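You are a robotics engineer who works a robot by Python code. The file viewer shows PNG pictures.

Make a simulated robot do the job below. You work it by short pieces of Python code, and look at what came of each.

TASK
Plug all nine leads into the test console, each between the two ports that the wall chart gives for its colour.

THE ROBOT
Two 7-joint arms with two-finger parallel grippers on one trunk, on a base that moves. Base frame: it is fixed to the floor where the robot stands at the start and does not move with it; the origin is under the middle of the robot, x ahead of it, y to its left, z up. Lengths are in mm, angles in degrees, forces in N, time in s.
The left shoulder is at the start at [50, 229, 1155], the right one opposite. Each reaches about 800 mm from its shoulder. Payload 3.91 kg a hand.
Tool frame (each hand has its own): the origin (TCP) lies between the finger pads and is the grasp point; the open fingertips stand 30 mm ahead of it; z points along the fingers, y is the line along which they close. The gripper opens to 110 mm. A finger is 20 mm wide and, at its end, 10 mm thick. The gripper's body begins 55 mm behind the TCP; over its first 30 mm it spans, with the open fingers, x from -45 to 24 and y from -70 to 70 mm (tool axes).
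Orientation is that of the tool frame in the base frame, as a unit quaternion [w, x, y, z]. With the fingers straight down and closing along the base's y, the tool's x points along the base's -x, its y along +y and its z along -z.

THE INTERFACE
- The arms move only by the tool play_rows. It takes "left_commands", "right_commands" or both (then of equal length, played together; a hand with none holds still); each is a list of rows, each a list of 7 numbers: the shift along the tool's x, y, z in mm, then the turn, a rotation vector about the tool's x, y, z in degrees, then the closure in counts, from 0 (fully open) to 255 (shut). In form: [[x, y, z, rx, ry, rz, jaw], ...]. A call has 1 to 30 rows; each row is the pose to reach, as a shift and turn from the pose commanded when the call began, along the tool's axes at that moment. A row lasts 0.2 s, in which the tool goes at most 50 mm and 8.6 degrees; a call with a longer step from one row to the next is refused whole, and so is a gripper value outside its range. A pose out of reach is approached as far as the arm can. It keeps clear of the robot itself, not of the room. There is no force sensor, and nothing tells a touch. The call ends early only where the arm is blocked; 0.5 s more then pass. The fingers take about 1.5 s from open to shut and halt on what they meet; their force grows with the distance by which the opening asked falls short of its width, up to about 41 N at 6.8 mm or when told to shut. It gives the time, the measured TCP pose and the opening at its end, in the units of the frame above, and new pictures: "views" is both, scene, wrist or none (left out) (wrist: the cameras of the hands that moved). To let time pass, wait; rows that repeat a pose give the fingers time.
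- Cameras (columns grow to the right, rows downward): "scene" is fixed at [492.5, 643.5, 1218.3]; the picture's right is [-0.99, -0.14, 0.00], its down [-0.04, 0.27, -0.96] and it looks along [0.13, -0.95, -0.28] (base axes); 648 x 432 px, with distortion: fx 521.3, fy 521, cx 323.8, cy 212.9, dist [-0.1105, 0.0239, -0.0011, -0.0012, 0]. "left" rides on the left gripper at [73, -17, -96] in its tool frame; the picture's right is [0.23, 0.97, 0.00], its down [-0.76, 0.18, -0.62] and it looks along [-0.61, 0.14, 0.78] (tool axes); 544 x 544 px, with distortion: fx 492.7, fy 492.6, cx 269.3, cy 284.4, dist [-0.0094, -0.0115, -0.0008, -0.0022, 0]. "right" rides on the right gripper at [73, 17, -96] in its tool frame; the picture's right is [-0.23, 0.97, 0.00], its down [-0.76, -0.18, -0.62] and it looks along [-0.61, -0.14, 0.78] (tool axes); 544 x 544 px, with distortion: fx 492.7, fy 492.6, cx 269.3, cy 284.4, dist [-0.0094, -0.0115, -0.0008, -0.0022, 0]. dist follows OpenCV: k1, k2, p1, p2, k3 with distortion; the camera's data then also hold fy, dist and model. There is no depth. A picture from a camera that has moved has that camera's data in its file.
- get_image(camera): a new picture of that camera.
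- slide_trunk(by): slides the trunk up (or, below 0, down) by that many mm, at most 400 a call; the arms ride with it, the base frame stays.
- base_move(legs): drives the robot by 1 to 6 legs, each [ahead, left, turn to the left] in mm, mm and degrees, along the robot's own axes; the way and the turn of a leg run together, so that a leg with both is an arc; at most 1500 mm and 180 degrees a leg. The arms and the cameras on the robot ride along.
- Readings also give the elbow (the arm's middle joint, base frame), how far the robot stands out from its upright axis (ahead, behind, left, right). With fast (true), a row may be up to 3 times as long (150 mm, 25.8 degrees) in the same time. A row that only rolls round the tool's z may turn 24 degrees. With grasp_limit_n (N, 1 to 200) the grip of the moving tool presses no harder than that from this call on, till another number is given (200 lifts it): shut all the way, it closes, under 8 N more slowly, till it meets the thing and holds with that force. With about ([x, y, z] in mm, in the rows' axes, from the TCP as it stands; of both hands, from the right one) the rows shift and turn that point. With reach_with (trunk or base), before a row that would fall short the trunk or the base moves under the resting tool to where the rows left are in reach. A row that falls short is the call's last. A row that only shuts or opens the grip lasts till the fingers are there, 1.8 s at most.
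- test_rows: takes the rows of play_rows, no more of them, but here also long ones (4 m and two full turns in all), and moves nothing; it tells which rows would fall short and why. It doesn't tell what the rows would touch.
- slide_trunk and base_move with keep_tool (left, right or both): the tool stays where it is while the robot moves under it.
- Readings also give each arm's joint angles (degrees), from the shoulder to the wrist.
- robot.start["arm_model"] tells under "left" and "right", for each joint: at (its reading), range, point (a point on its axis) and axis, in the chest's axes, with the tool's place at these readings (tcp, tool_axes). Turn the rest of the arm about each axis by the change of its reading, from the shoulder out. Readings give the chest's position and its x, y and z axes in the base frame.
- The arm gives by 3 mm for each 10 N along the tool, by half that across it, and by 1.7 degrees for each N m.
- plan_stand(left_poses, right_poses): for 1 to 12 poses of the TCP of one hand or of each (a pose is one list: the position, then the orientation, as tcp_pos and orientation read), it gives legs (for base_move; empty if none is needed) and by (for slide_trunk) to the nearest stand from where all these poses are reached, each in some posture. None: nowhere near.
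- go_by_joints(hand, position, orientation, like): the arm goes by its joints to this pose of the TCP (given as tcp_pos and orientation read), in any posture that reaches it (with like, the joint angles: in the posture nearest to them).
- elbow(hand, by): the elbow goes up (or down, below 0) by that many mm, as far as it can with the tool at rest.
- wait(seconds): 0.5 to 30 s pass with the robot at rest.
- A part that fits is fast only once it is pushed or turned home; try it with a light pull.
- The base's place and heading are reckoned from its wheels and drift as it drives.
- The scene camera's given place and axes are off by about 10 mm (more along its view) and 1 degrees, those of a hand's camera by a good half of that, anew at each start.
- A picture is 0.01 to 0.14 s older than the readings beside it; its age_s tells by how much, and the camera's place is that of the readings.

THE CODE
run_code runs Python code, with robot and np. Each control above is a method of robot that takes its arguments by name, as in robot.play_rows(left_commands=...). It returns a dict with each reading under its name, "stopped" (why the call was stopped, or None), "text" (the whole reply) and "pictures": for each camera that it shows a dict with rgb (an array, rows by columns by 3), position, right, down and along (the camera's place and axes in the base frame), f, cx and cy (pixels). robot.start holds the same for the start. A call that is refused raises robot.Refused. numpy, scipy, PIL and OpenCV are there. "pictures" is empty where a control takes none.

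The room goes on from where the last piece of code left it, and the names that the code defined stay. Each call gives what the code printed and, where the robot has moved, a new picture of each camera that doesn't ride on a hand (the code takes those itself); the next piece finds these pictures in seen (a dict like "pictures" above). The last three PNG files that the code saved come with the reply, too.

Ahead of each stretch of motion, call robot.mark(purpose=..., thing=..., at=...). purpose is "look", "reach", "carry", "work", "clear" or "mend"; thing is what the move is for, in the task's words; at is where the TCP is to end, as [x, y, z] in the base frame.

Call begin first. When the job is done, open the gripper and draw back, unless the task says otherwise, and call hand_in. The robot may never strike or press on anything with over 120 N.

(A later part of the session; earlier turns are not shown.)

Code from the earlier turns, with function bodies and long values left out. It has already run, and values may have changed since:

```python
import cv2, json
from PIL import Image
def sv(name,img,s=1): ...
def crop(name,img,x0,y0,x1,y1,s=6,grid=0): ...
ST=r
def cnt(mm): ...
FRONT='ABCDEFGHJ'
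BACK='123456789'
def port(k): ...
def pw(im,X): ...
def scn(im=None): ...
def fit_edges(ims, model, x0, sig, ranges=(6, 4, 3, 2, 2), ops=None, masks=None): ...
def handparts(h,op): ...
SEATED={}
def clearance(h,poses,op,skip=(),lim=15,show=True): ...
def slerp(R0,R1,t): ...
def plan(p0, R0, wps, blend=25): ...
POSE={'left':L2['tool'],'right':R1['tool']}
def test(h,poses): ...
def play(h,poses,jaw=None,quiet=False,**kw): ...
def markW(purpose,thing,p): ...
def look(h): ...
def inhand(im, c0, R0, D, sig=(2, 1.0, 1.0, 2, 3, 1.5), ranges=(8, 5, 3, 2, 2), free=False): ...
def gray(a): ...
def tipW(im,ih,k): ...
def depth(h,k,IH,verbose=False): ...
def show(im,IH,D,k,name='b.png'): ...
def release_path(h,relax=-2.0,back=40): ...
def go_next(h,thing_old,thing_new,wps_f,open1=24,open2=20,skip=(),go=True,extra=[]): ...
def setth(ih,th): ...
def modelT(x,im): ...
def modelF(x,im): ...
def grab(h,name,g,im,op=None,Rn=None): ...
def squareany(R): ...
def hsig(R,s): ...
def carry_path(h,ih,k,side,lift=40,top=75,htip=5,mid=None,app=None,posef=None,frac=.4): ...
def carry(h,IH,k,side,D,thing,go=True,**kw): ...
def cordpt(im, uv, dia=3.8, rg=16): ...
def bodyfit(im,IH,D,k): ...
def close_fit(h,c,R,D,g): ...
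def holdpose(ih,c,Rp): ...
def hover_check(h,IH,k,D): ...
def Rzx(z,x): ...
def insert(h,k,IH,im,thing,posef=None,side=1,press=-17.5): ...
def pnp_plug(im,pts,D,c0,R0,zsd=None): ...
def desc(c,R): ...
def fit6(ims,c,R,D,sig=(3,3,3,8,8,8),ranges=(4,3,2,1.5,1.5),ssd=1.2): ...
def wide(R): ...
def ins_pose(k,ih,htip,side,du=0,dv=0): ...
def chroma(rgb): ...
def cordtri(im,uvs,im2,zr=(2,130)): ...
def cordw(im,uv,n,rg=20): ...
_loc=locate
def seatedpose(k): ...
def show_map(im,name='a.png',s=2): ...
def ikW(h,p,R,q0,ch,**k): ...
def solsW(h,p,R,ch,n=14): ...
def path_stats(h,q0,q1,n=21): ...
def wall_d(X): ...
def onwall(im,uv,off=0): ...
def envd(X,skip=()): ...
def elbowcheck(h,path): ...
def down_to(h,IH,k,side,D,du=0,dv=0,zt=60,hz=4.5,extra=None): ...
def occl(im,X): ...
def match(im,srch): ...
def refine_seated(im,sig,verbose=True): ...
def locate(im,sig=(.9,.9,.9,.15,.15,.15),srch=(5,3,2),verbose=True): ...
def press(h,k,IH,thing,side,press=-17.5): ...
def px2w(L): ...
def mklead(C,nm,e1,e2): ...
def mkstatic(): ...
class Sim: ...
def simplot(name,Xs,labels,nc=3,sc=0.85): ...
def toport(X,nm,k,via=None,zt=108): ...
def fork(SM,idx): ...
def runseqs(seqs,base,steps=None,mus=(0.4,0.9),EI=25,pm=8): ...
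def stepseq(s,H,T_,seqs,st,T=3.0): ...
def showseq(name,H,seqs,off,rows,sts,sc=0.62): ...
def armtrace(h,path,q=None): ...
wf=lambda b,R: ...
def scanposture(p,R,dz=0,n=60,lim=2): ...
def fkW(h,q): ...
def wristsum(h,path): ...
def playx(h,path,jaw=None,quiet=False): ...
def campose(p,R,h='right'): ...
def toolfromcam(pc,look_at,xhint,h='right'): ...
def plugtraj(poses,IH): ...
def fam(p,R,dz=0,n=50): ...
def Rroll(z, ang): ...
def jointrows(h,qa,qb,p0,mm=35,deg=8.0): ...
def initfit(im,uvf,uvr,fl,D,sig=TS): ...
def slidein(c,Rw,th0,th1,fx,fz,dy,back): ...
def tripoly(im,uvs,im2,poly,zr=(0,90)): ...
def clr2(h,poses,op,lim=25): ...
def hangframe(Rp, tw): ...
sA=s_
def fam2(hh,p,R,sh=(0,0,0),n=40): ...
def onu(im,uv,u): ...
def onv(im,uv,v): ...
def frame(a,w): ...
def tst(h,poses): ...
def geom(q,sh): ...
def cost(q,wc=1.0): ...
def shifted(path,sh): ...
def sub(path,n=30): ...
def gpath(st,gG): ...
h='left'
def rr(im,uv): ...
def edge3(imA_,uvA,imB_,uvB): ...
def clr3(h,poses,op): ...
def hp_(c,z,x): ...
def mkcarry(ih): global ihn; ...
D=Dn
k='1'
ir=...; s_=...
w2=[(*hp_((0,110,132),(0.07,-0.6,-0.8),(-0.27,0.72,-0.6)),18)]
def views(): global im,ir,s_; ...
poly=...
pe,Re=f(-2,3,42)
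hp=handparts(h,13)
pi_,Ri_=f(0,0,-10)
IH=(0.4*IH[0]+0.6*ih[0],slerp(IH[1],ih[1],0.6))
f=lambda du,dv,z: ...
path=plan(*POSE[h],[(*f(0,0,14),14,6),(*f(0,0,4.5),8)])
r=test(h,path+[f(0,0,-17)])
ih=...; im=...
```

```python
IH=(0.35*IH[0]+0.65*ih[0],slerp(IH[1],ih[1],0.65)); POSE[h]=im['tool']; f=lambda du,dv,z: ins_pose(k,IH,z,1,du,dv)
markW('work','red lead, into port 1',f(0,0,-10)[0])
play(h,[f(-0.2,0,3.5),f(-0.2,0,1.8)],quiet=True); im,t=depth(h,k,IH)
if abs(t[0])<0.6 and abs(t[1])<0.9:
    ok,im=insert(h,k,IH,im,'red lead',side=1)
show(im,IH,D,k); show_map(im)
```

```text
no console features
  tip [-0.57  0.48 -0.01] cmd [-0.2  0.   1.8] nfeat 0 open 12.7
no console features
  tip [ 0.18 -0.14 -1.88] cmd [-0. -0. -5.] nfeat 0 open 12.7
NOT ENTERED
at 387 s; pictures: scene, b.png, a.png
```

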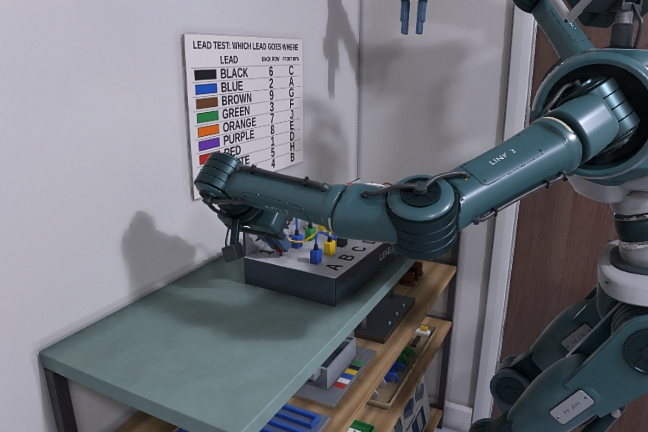

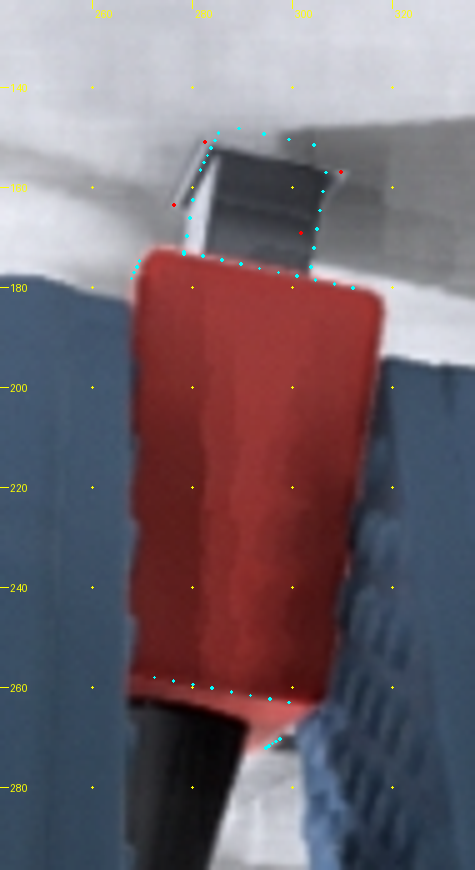

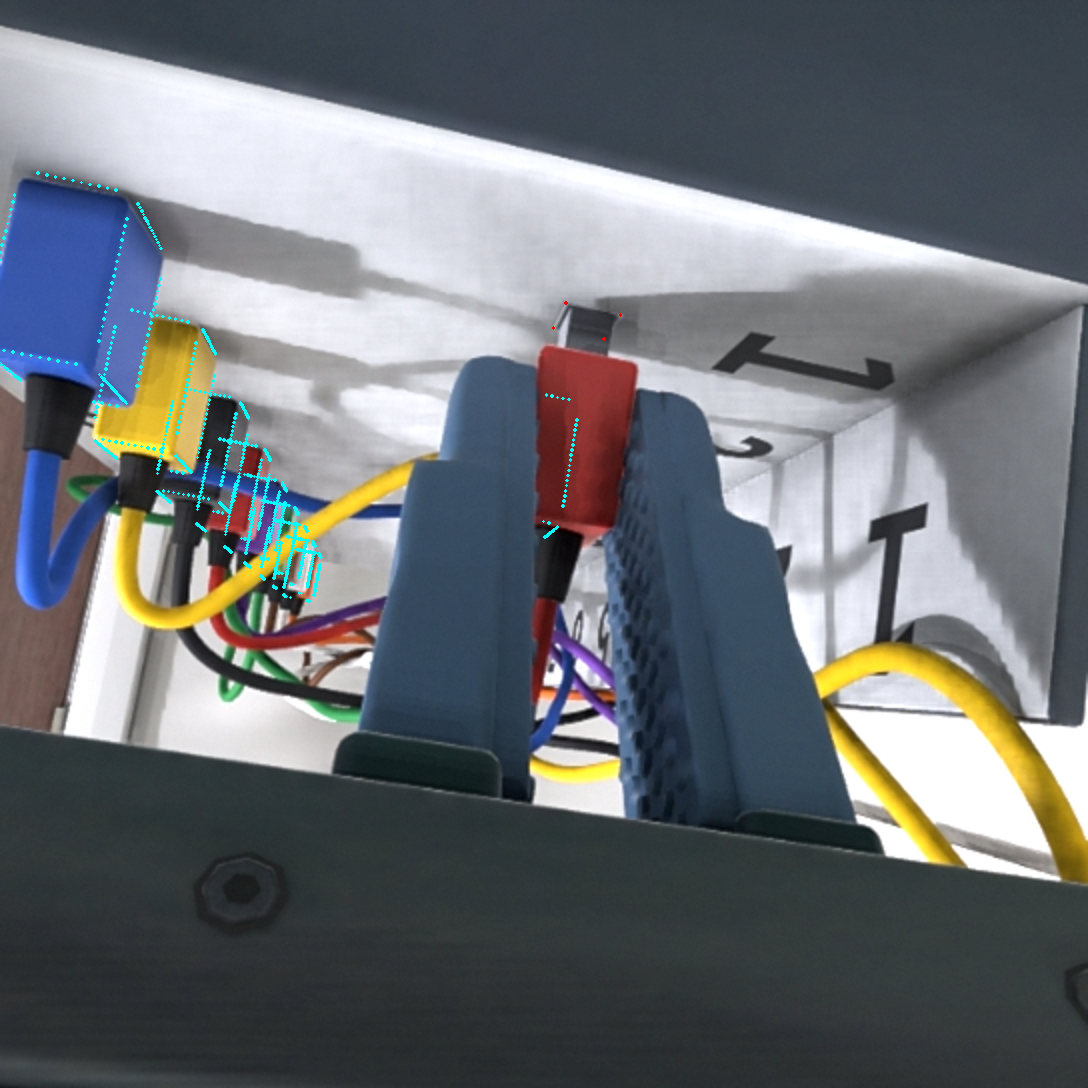

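```python
ok,im=press(h,k,IH,'red lead',1); show(im,IH,D,k); show_map(im)
```

```text
no console features
  tip [  0.12  -0.64 -10.85] cmd [ -0.   -0.  -17.5] nfeat 0 open 12.7
no console features
  tip [  0.03  -0.78 -10.21] cmd [-0.   -0.   -8.85] nfeat 0 open 12.7
CAME LOOSE
at 389 s; pictures: scene, b.png, a.png
```

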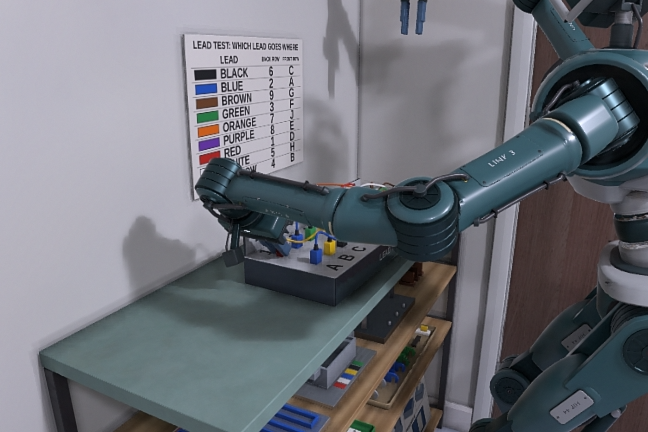

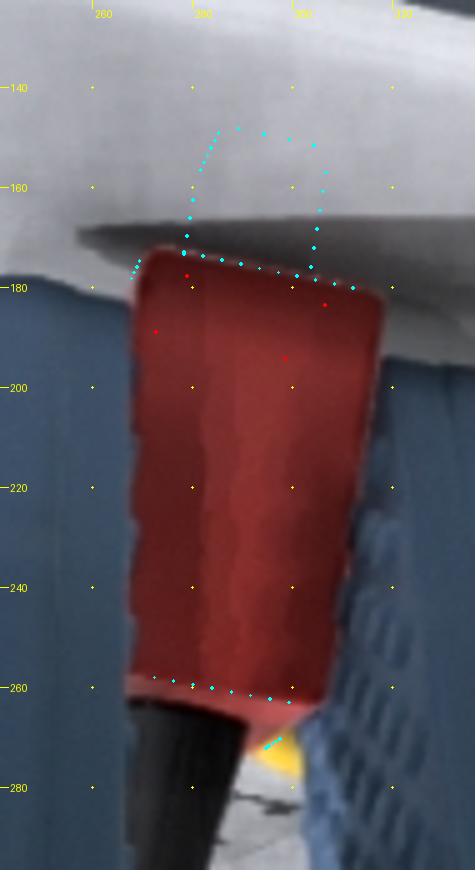

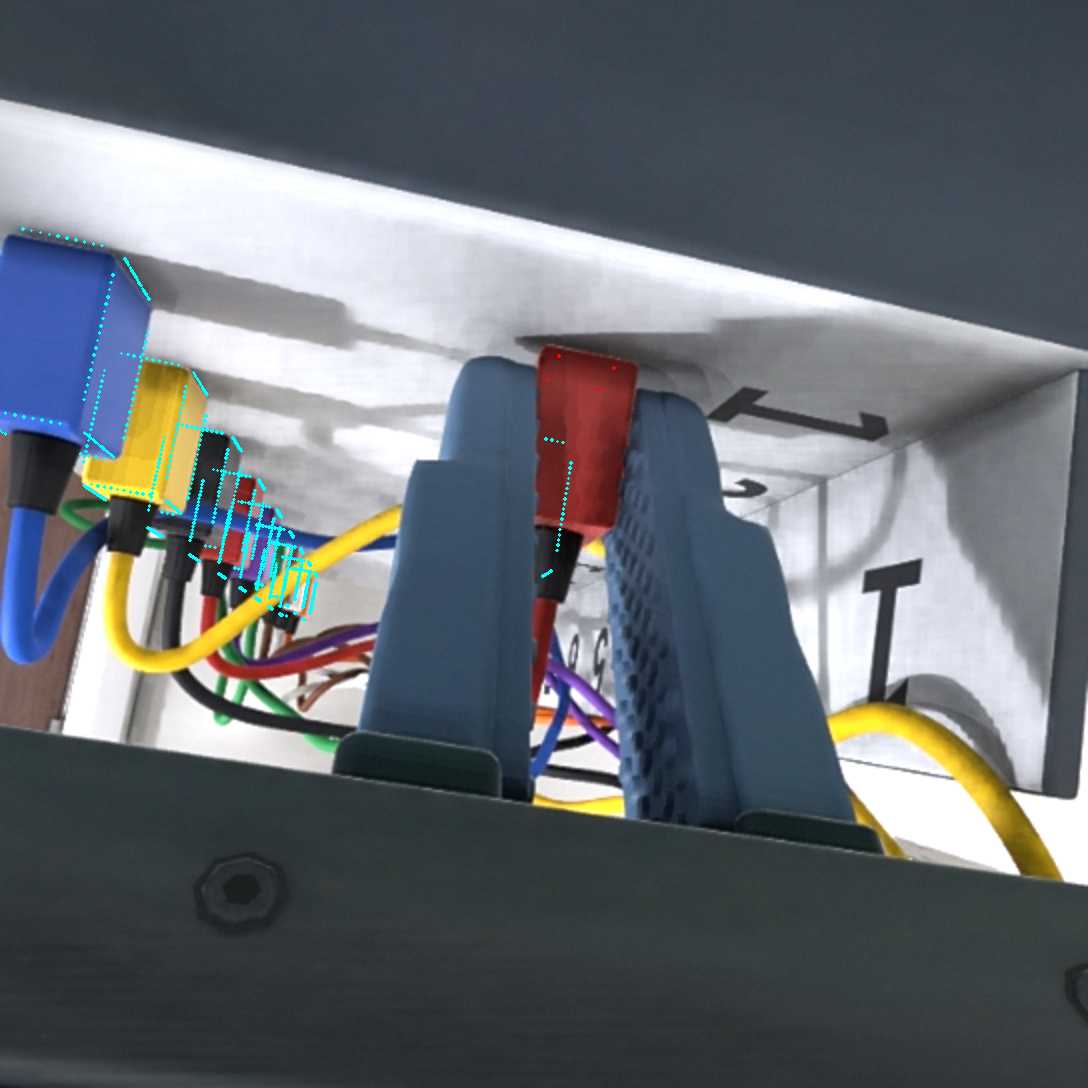

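```python
imP0=im
play(h,[ins_pose(k,IH,-7.6,1)],quiet=True); imP1,t=depth(h,k,IH)
def shift(a,b,box):
    x0,y0,x1,y1=box; A=gray(a['rgb'].astype(np.float32))[y0:y1,x0:x1].astype(np.float32); B=gray(b['rgb'].astype(np.float32))[y0:y1,x0:x1].astype(np.float32)
    W_=np.eye(2,3,dtype=np.float32); cc,W_=cv2.findTransformECC(A,B,W_,cv2.MOTION_TRANSLATION); return W_[:,2].round(2),round(cc,3)
for nm,b in (('label1',(345,185,450,230)),('plug',(262,165,322,275)),('A',(0,110,80,200)),('plate1',(420,270,475,345)),('edge',(250,100,330,150))): print(nm,shift(imP0,imP1,b))
crop('a.png',np.clip(imP1['rgb']*1.5,0,255).astype(np.uint8),230,140,360,230,8)
```

```text
no console features
  tip [ -0.33  -1.88 -11.48] cmd [ 0.   0.  -7.6] nfeat 0 open 12.7
label1 (array([0.02, 0.11], dtype=float32), 0.997)
plug (array([ 0.01, -0.07], dtype=float32), 0.997)
A (array([ 0.06, -0.36], dtype=float32), 0.975)
plate1 (array([0.07, 0.09], dtype=float32), 0.999)
edge (array([ 0.21, -0.64], dtype=float32), 1.0)
at 389 s; pictures: scene, a.png
```

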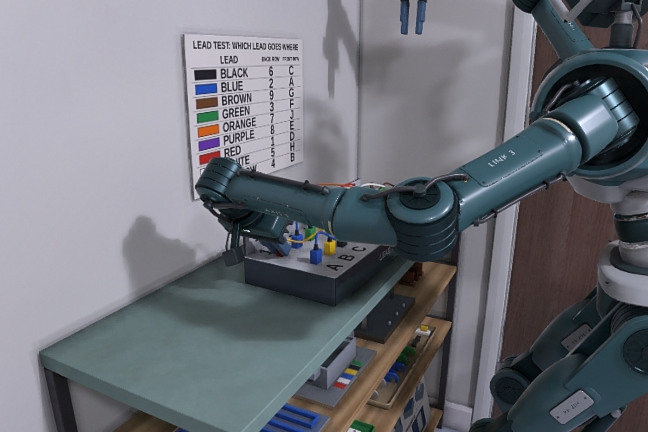

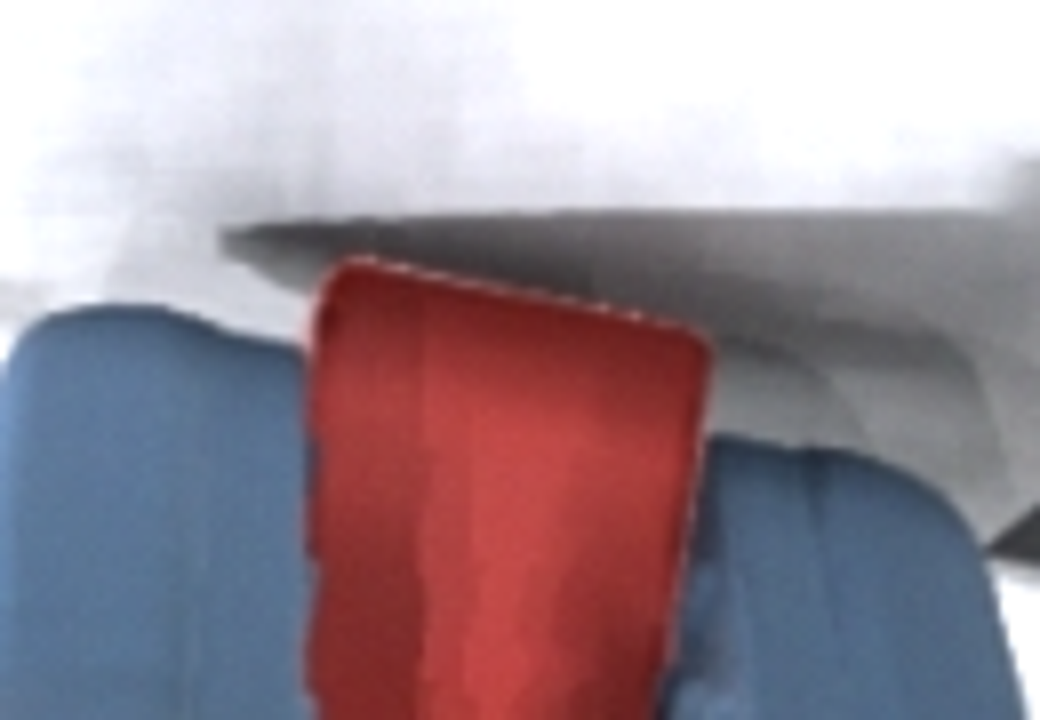

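```python
SEATED['1']='red'
p,R_=POSE[h]; p1=p+[0,0,-2.3]; back=p1-R_[:,2]*65+[-4,0,3]
markW('clear','red lead',back)
play(h,[(p1,R_)],cnt(24),quiet=True); playx(h,plan(p1,R_,[(back,R_,15)]))
views()
```

```text
left at [ 31.7 262.1  81.3] err [ 0.9 -2.7  0.5] [-0.1 -0.   0.3] open 23.8 q [  58   52  -38   56  105 -102  -89] elb [-261.  338.  179.] chz 1144.8 t 392.3
locate [-0.63  0.36  0.81 -0.03 -0.05 -0.02] sd [0.35 0.43 0.34 0.11 0.1  0.11] gB:0.3 gC:0.2 g1:0.2 g2:0.3 g4:0.4 g5:0.5
 +seated ['B', 'A', '2', 'C', '1'] [-0.68  0.78  1.03 -0.02 -0.06 -0.02] sd [0.26 0.36 0.27]
at 392 s; pictures: scene, a.png, b.png, c.png
```

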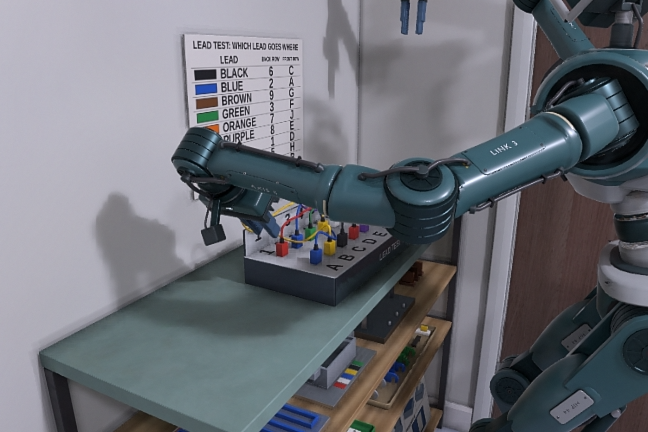

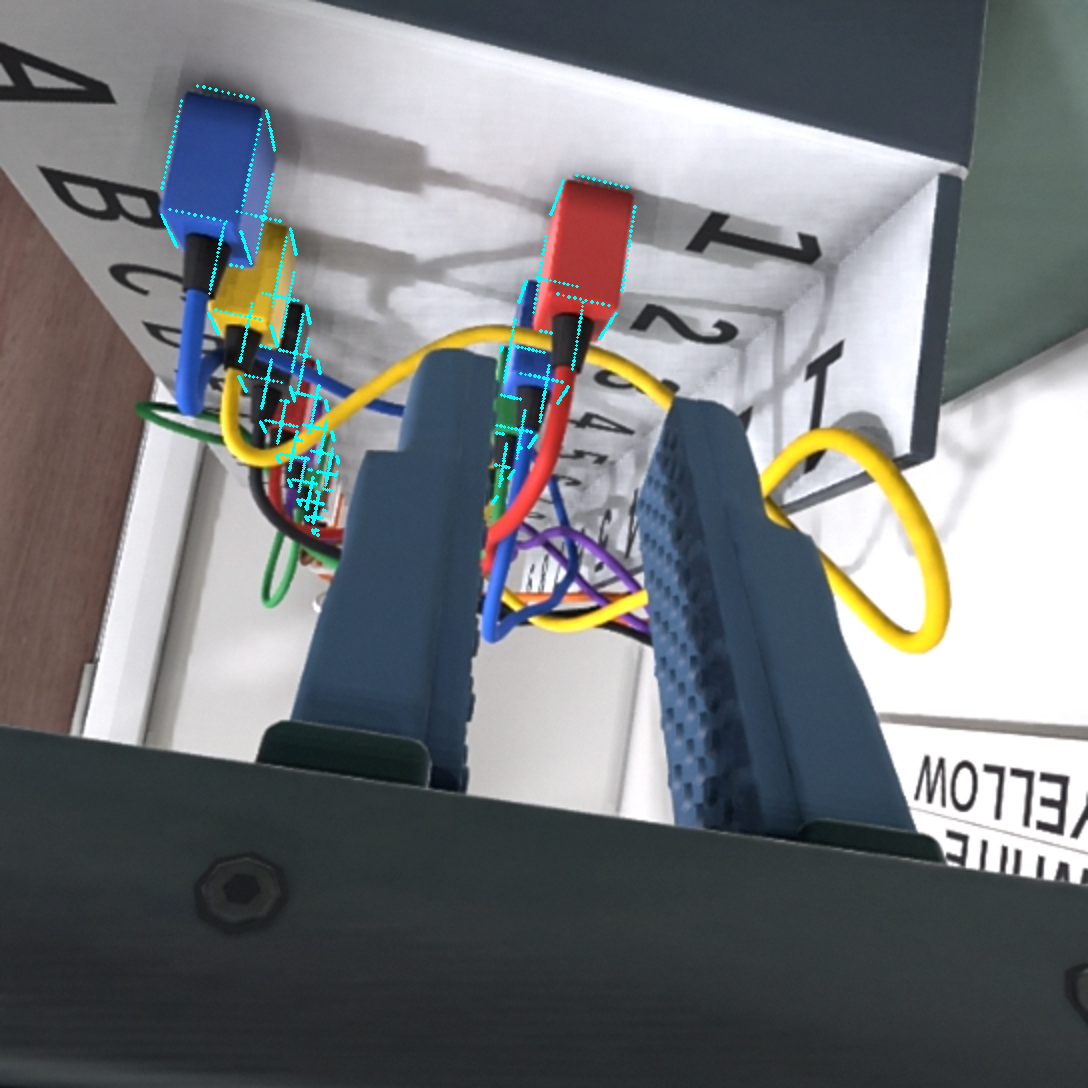

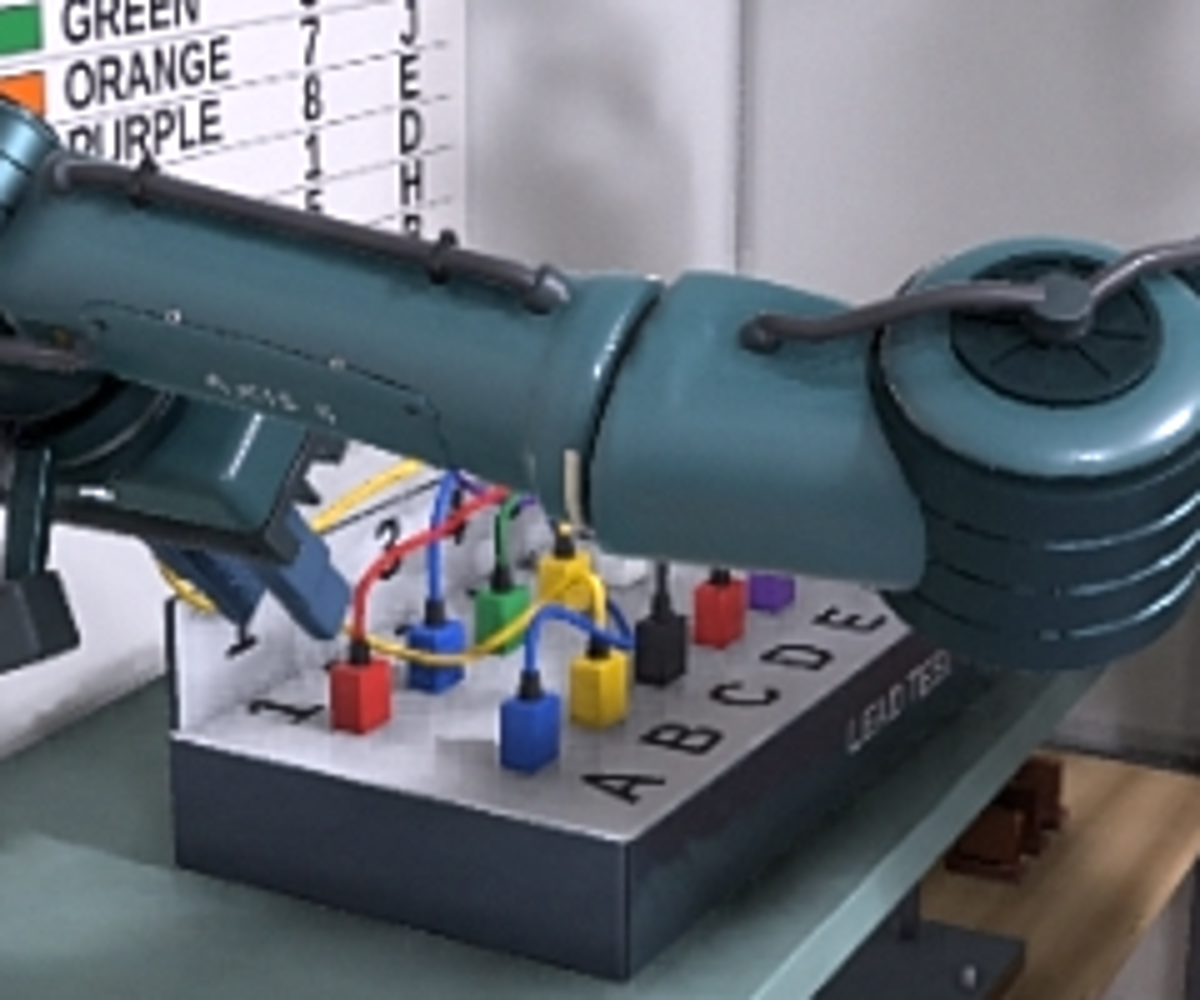

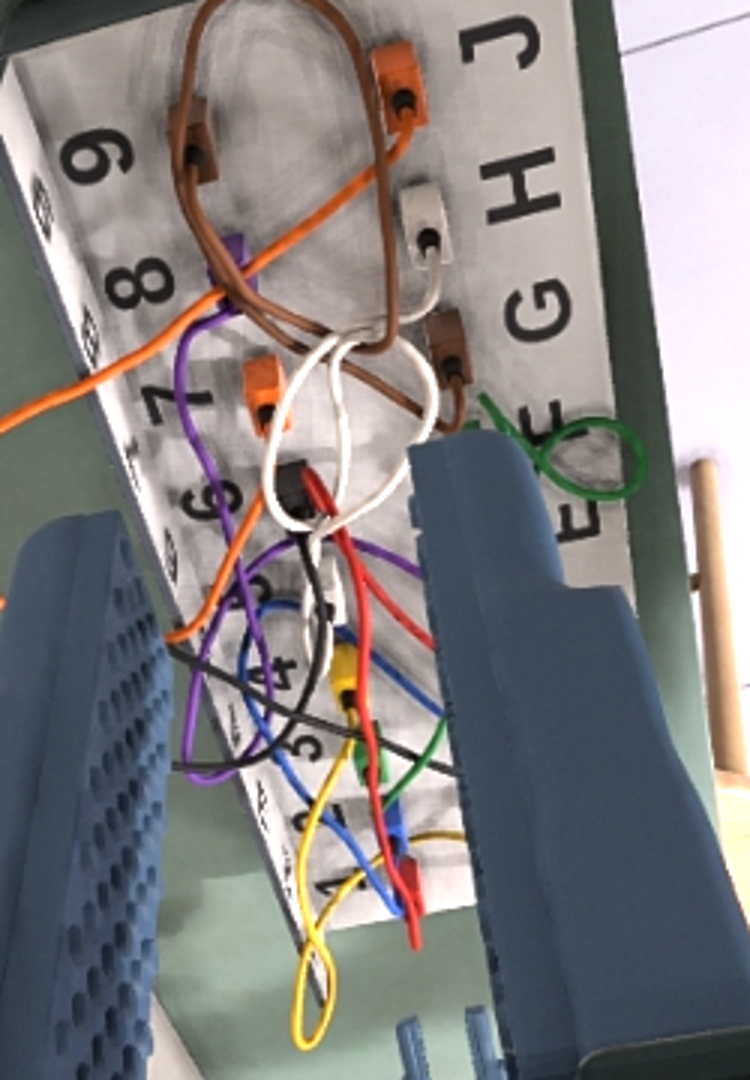

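```python
def heights(im,ks):
    out={}
    for kk in ks:
        c,R=seatedpose(kk); cc=(c-im['pc'])@im['Rc']
        if cc[2]<30 or np.abs(cc[:2]/cc[2]).max()>0.56: continue
        try:
            x,s,e=fit_edges([im],lambda x,im_:(c+[x[0],x[1],x[2]],R,[23.8,13.85,19.8,0.01,6,6]),np.zeros(3),(0.25,0.25,2.5),ranges=(5,3,2,2)); out[kk]=(round(float(x[2]),2),round(float(s[2]),2),round(float(e),2))
        except Exception as ex: out[kk]=str(ex)[:20]
    return out
i2=look(h); _loc(i2,(.9,.9,.9,.15,.15,.15),(5,3,2)); print(heights(i2,'AB12C'))
crop('a.png',np.clip(i2['rgb']*1.3,0,255).astype(np.uint8),70,30,170,150,9); crop('b.png',np.clip(i2['rgb']*1.3,0,255).astype(np.uint8),245,70,345,190,9)
```

```text
locate [-0.63  0.36  0.81 -0.03 -0.05 -0.02] sd [0.35 0.43 0.34 0.11 0.1  0.11] gB:0.3 gC:0.2 g1:0.2 g2:0.3 g4:0.4 g5:0.5
{'A': (0.07, 0.16, 0.49), 'B': (-0.13, 0.2, 0.36), '1': (-0.02, 0.18, 0.47), '2': (-0.5, 0.22, 0.33), 'C': (0.67, 0.25, 0.31)}
at 392 s; pictures: a.png, b.png
```

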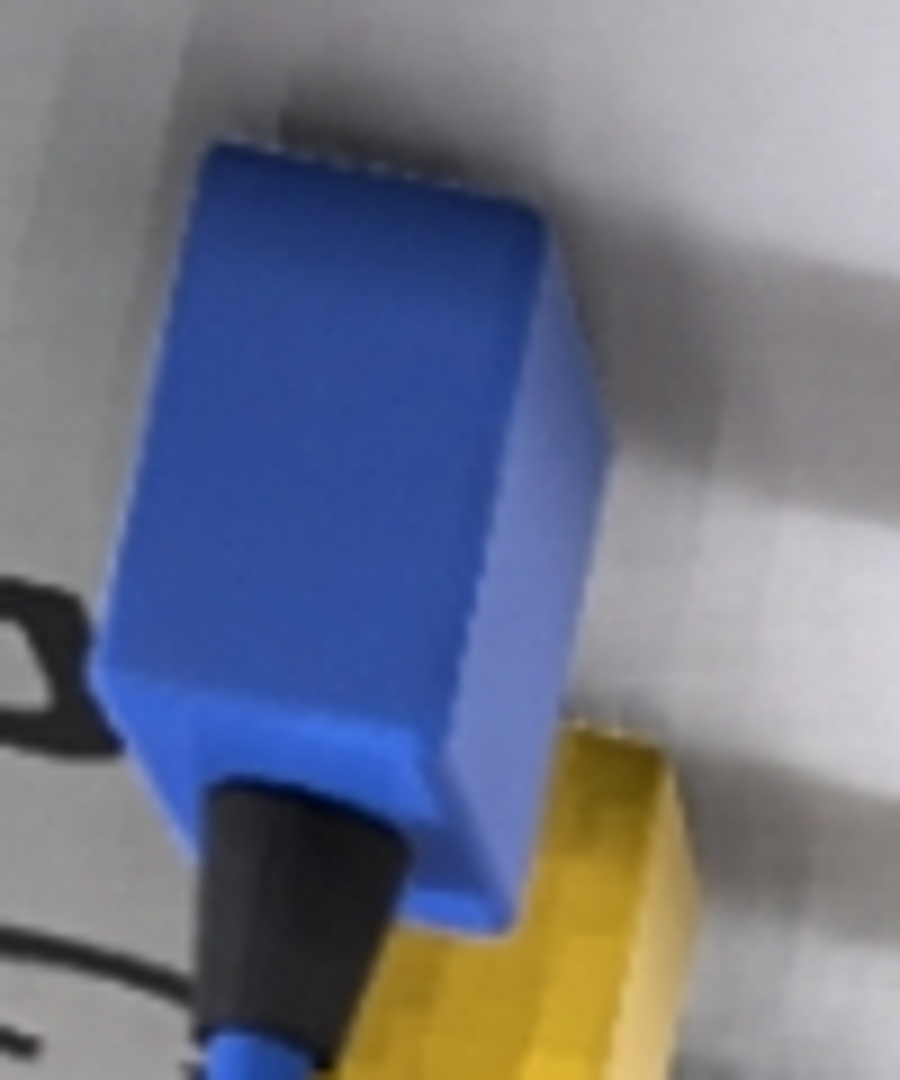

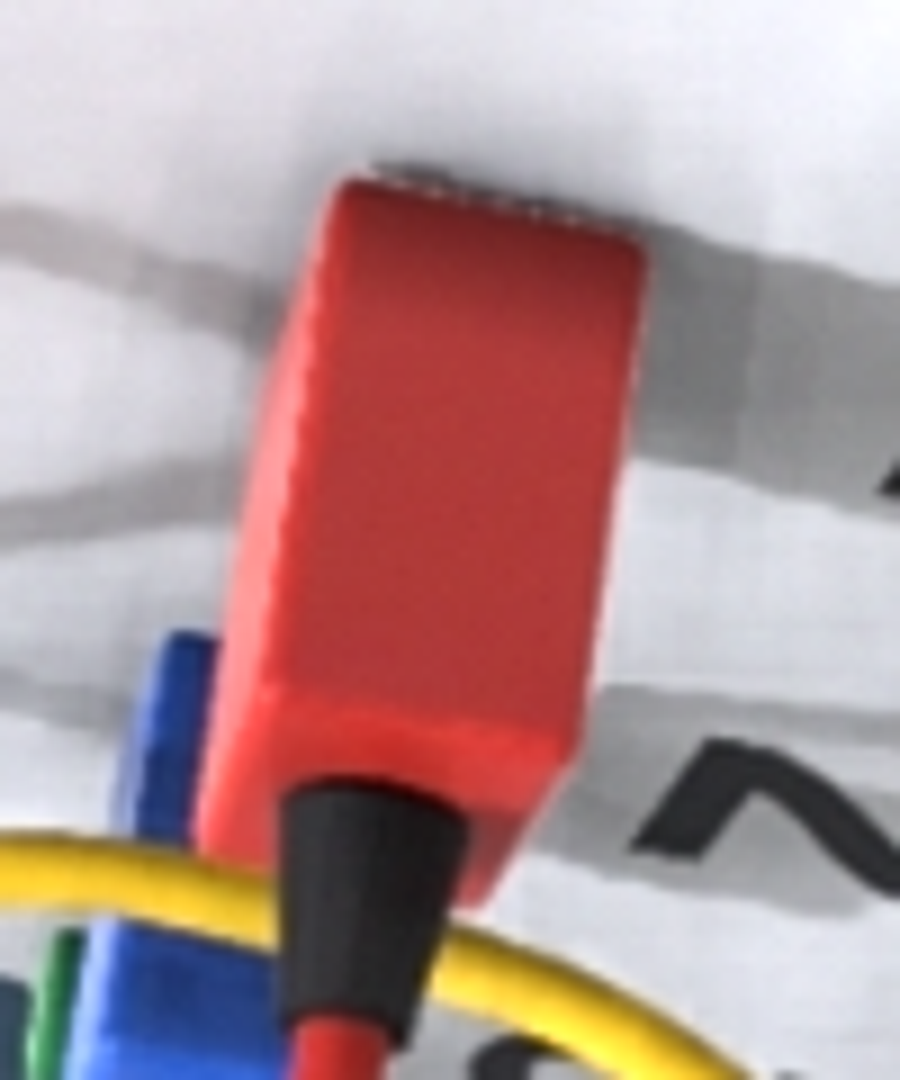

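```python
POSE[h]=im['tool']; p0,R0=POSE[h]
allp=np.array([port(kk)+[0,0,12] for kk in FRONT+BACK])
cands=[]
for pcx in [(-240,10,340),(-270,10,320),(-220,10,370),(-200,10,380)]:
  for la in (70,100):
    pe,Re=toolfromcam(np.array(pcx,float),(la,0,12),(-1,0.23,0),'left')
    pc,Rc=campose(pe,Re,'left'); Y=(allp-pc)@Rc; uv=Y[:,:2]/Y[:,2:]*492+[269,284]
    pth=plan(p0,R0,[(p0+[-25,30,75],slerp(R0,Re,0.2),30,50),(pe,Re,38)])
    t=armtrace(h,pth); Q=np.array([x[3] for x in t])
    print(pcx,la,pe.round(),Re[:,2].round(2),'u',uv[:,0].min().round(),uv[:,0].max().round(),'v',uv[:,1].min().round(),uv[:,1].max().round(),'q6',Q[:,5].min(),'q4',Q[:,3].max(),'err',max(x[4] for x in t),tst(h,sub(pth))[:90]); cands.append((pe,Re,pth))
```

```text
(-240, 10, 340) 70 [-158.    7.  250.] [ 0.08 -0.02 -1.  ] u 15.0 525.0 v 183.0 255.0 q6 -112.0 q4 124.0 err 0.1 every row is in reach
(-240, 10, 340) 100 [-154.    7.  254.] [ 0.13 -0.02 -0.99] u 12.0 527.0 v 160.0 232.0 q6 -113.0 q4 124.0 err 0.1 every row is in reach
(-270, 10, 320) 70 [-181.    7.  237.] [ 0.16  0.   -0.99] u 13.0 520.0 v 184.0 265.0 q6 -112.0 q4 131.0 err 0.1 every row is in reach
(-270, 10, 320) 100 [-178.    7.  241.] [ 0.2   0.   -0.98] u 10.0 521.0 v 162.0 244.0 q6 -111.0 q4 132.0 err 0.1 every row is in reach
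(-220, 10, 370) 70 [-145.    7.  274.] [ 0.01 -0.04 -1.  ] u 28.0 518.0 v 176.0 260.0 q6 -112.0 q4 117.0 err 0.1 every row is in reach
(-220, 10, 370) 100 [-140.    7.  278.] [ 0.06 -0.01 -1.  ] u 21.0 516.0 v 155.0 231.0 q6 -111.0 q4 117.0 err 0.1 every row is in reach
(-200, 10, 380) 70 [-129.    7.  281.] [-0.04 -0.03 -1.  ] u 28.0 518.0 v 173.0 258.0 q6 -112.0 q4 112.0 err 0.1 every row is in reach
(-200, 10, 380) 100 [-124.    7.  285.] [ 0.01 -0.03 -1.  ] u 25.0 521.0 v 146.0 233.0 q6 -113.0 q4 113.0 err 0.1 every row is in reach
at 392 s; pictures: scene
```

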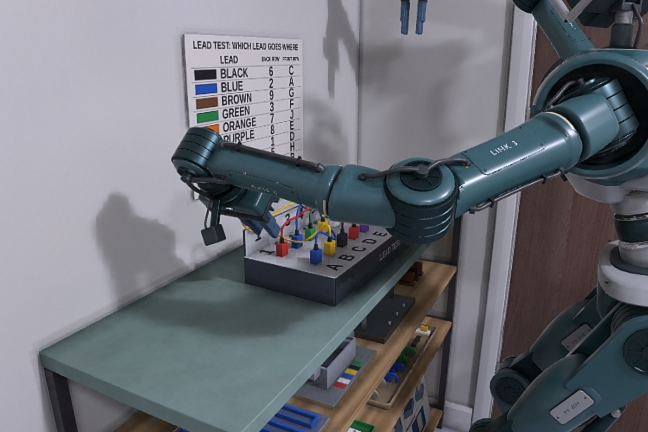

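```python
pe,Re=toolfromcam(np.array([-255,5,340.]),(215,-5,12),(-1,0.23,0),'left')
pc,Rc=campose(pe,Re,'left'); Y=(allp-pc)@Rc; uv=Y[:,:2]/Y[:,2:]*492+[269,284]; print(pe.round(),uv.min(0).round(),uv.max(0).round())
pth=plan(p0,R0,[(p0+[-25,30,75],slerp(R0,Re,0.15),30,50),(np.array([-100,140,235.]),slerp(R0,Re,0.65),40,50),(pe,Re,38)])
wristsum(h,pth); r=test(h,pth); clearance(h,pth,70,lim=60); print(len(pth))
if 'every row' in r['text']:
    markW('clear','red lead, hand clear of the console',pe)
    playx(h,pth,[cnt(24)]*3+[cnt(70)]*(len(pth)-3))
    im=look(h); _loc(im,(.9,.9,.9,.15,.15,.15),(5,3,2)); print(heights(im,FRONT+BACK))
    I=np.clip(im['rgb']*1.15,0,255).astype(np.uint8); crop('a.png',I,0,20,290,240,5); crop('b.png',I,254,20,544,240,5)
    s_=scn(); crop('c.png',np.clip(s_['rgb']*1.3,0,255).astype(np.uint8),170,20,470,320,4)
```

```text
[-156.    3.  269.] [-1. 74.] [523. 180.]
q5 95..108 q6 -112..-90 q7 -83..74 q3 -65..-33 q4 61..129 maxstep 17 err 0.1 elbow-wall 758 fore 492 [ 105.   38.  -65.  126.  104. -111.   74.]
test: every row is in reach
clear {'tips-plate': (44.0, 0)}
12
left at [-156.4    2.4  269.1] err [-0.2 -0.3  0.1] [0.5 0.1 0.2] open 69.9 q [ 108   39  -69  126  105 -109   73] elb [-204.  281.  355.] chz 1144.5 t 395.2
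locate [-0.63  0.47  1.37  0.06  0.03 -0.01] sd [0.51 0.5  0.3  0.08 0.11 0.05] gB:0.0 gC:0.1 gD:0.1 gE:0.1 gF:0.3 gG:0.2 gH:0.1 g1:0.1 g2:0.1 g3:0.1
{'A': (0.83, 0.4, 0.38), 'B': (0.65, 0.41, 0.42), 'C': (0.6, 0.46, 0.39), 'D': (0.86, 0.48, 0.44), 'E': (1.32, 0.48, 0.33), 'F': (0.98, 0.47, 0.38), 'G': (0.52, 0.47, 0.38), 'H': (1.02, 0.41, 0.26), 'J': (0.6, 0.45, 0.28), '1': (1.07, 0.4, 0.38), '2': (0.66, 0.39, 0.34), '3': (0.33, 0.46, 0.37), '4': (0.08, 0.45, 0.37), '5': (1.0, 0.44, 0.32), '6': (1.1, 0.43, 0.41), '7': (1.03, 0.99, 0.44), '8': (-1.15, 0.49, 0.35), '9': (0.2, 0.44, 0.37)}
at 395 s; pictures: scene, a.png, b.png, c.png
```

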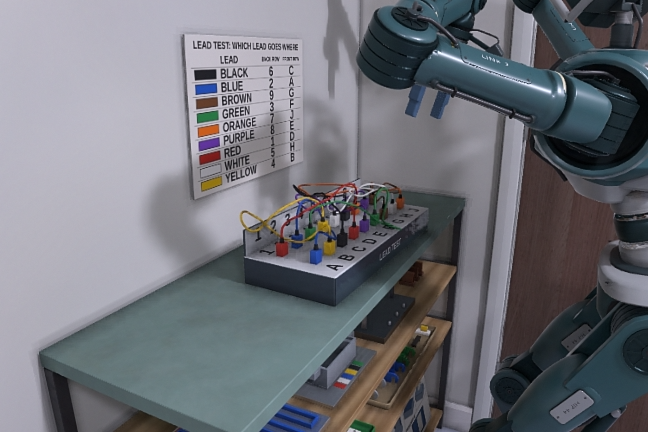

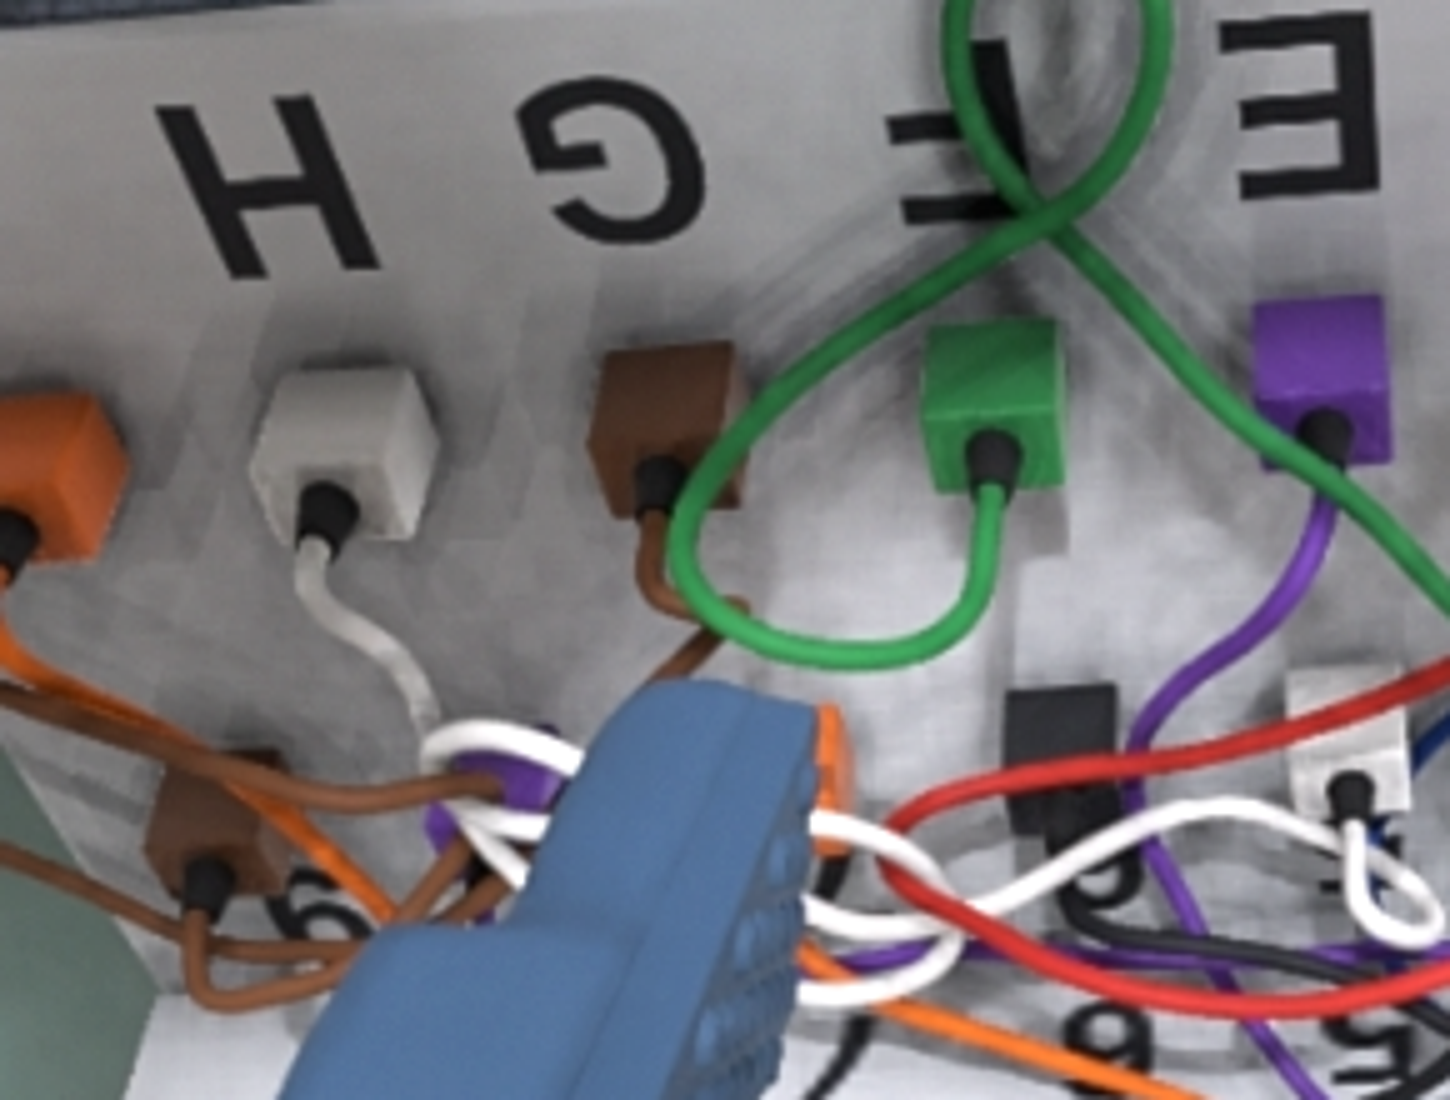

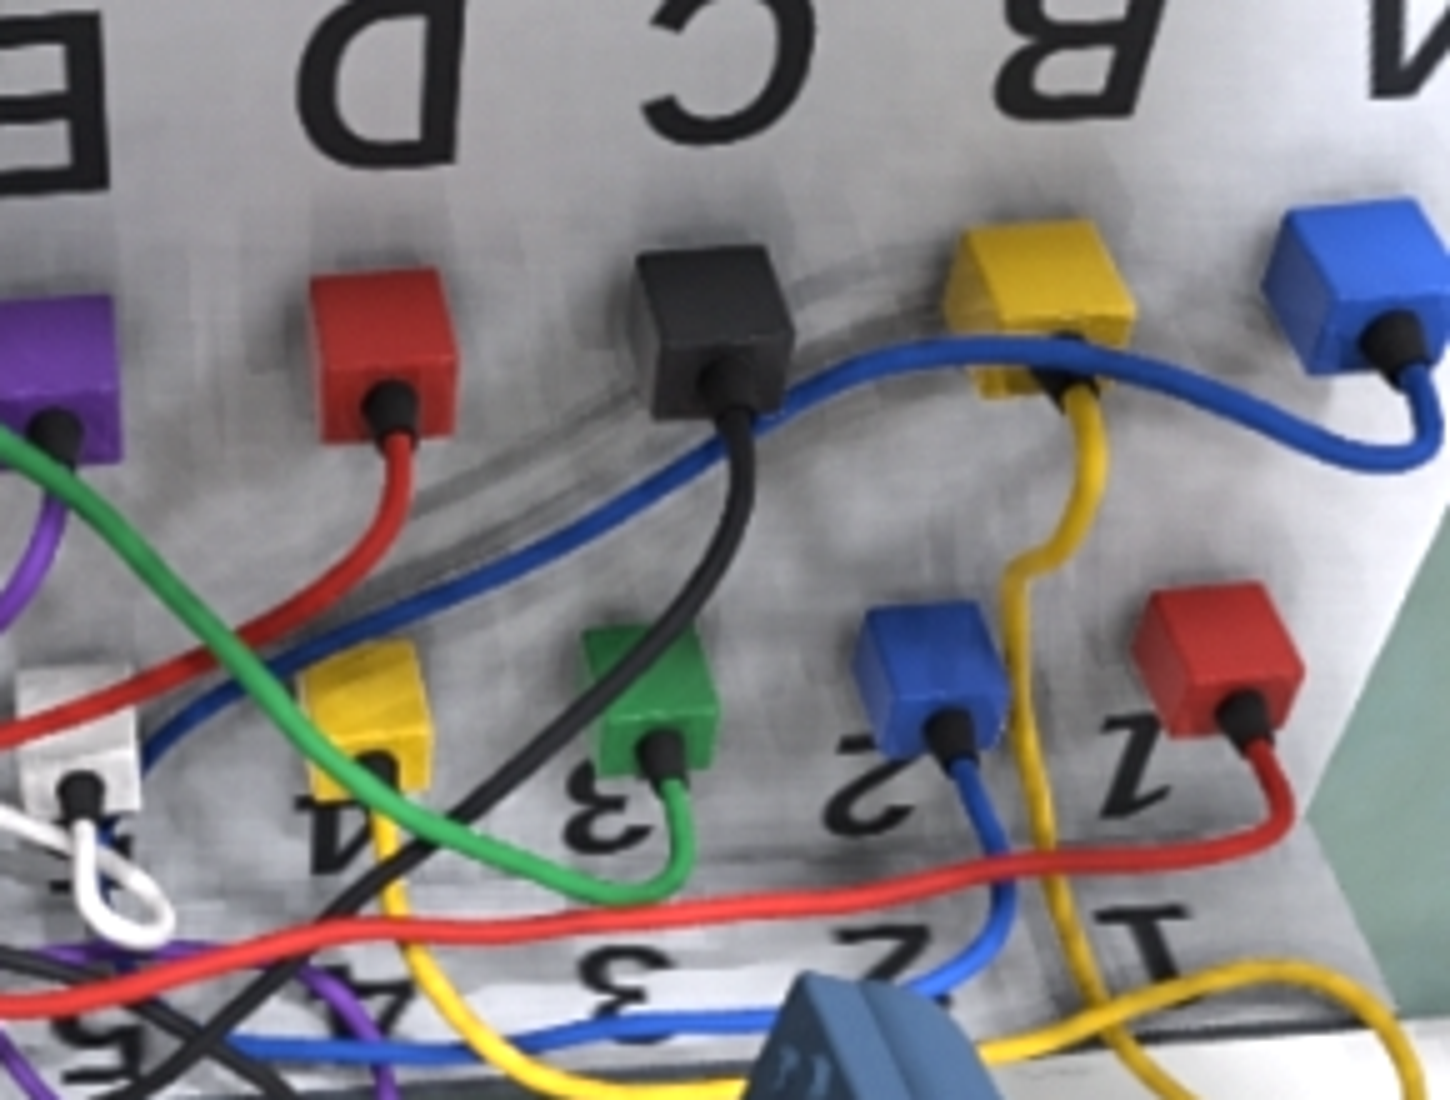

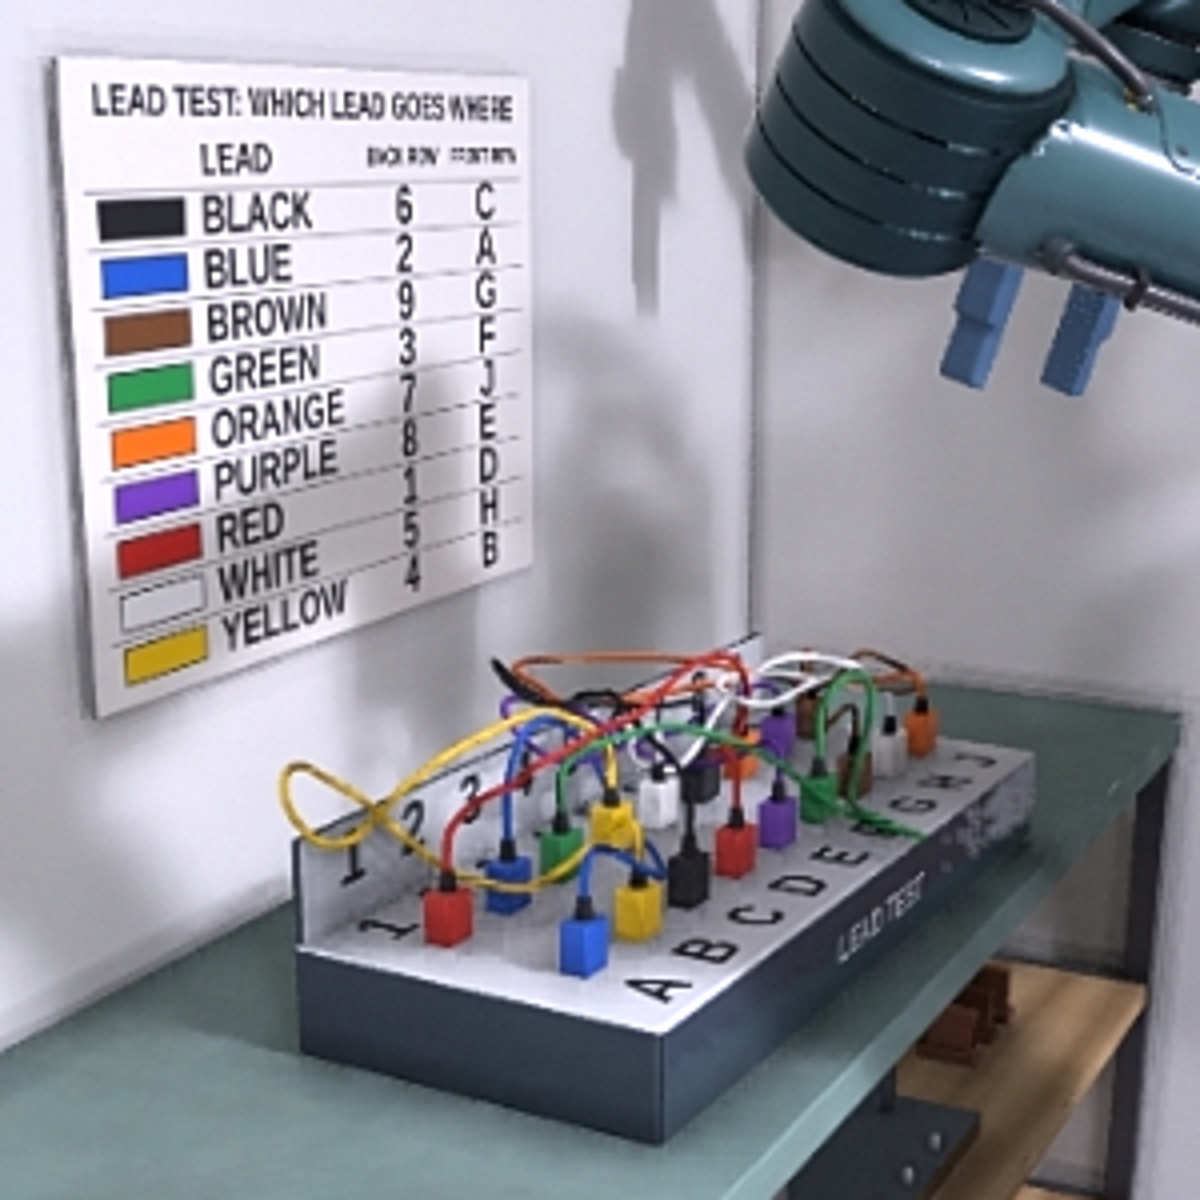

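```python
ir=look('right'); _loc(ir,(.9,.9,.9,.15,.15,.15),(5,3,2)); print(heights(ir,'789JHG65'))
show_map(ir,'a.png'); I=Image.open('a.png').crop((380,60,900,620)).resize((1040,1120),Image.BICUBIC); I.save('a.png')
for kk in '789J':
    u_,v_=pw(s_,port(kk)+[0,0,14])[0]; b=(int(u_-6),int(v_-7),int(u_+7),int(v_+8))
    try: print(kk,shift(sA,s_,b))
    except Exception as e: print(kk,'ecc fail')
s0=robot.start['pictures']['scene']['rgb']
A_=np.clip(s0[240:432,150:480]*1.4,0,255).astype(np.uint8); B_=np.clip(s_['rgb'][240:432,150:480]*1.4,0,255).astype(np.uint8)
sv('b.png',np.vstack([A_,B_]),3)
print(ST['left_opening'],ST['right_opening'])
```

```text
locate [-0.46  0.05  0.36  0.06  0.09  0.03] sd [0.71 0.65 0.7  0.08 0.09 0.08] gE:0.1 gF:0.2 gG:0.0 gH:0.0 gJ:0.1 g1:0.1 g2:0.1 g6:0.2 g7:0.1 g8:0.0 g9:0.0
{'7': (1.57, 0.79, 0.32), '8': (-0.46, 0.96, 0.27), '9': (-0.02, 0.96, 0.32), 'J': (1.08, 0.99, 0.29), 'H': (0.6, 0.94, 0.22), 'G': (-0.96, 0.83, 0.25), '6': (-0.21, 0.88, 0.34), '5': (0.05, 0.94, 0.31)}
7 (array([-0.51, -1.5 ], dtype=float32), 0.744)
8 (array([ 1.75, -1.38], dtype=float32), 0.791)
9 (array([0.19, 2.63], dtype=float32), 0.694)
J (array([ 0.84, -0.59], dtype=float32), 0.837)
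69.9 25.6
at 395 s; pictures: a.png, b.png
```

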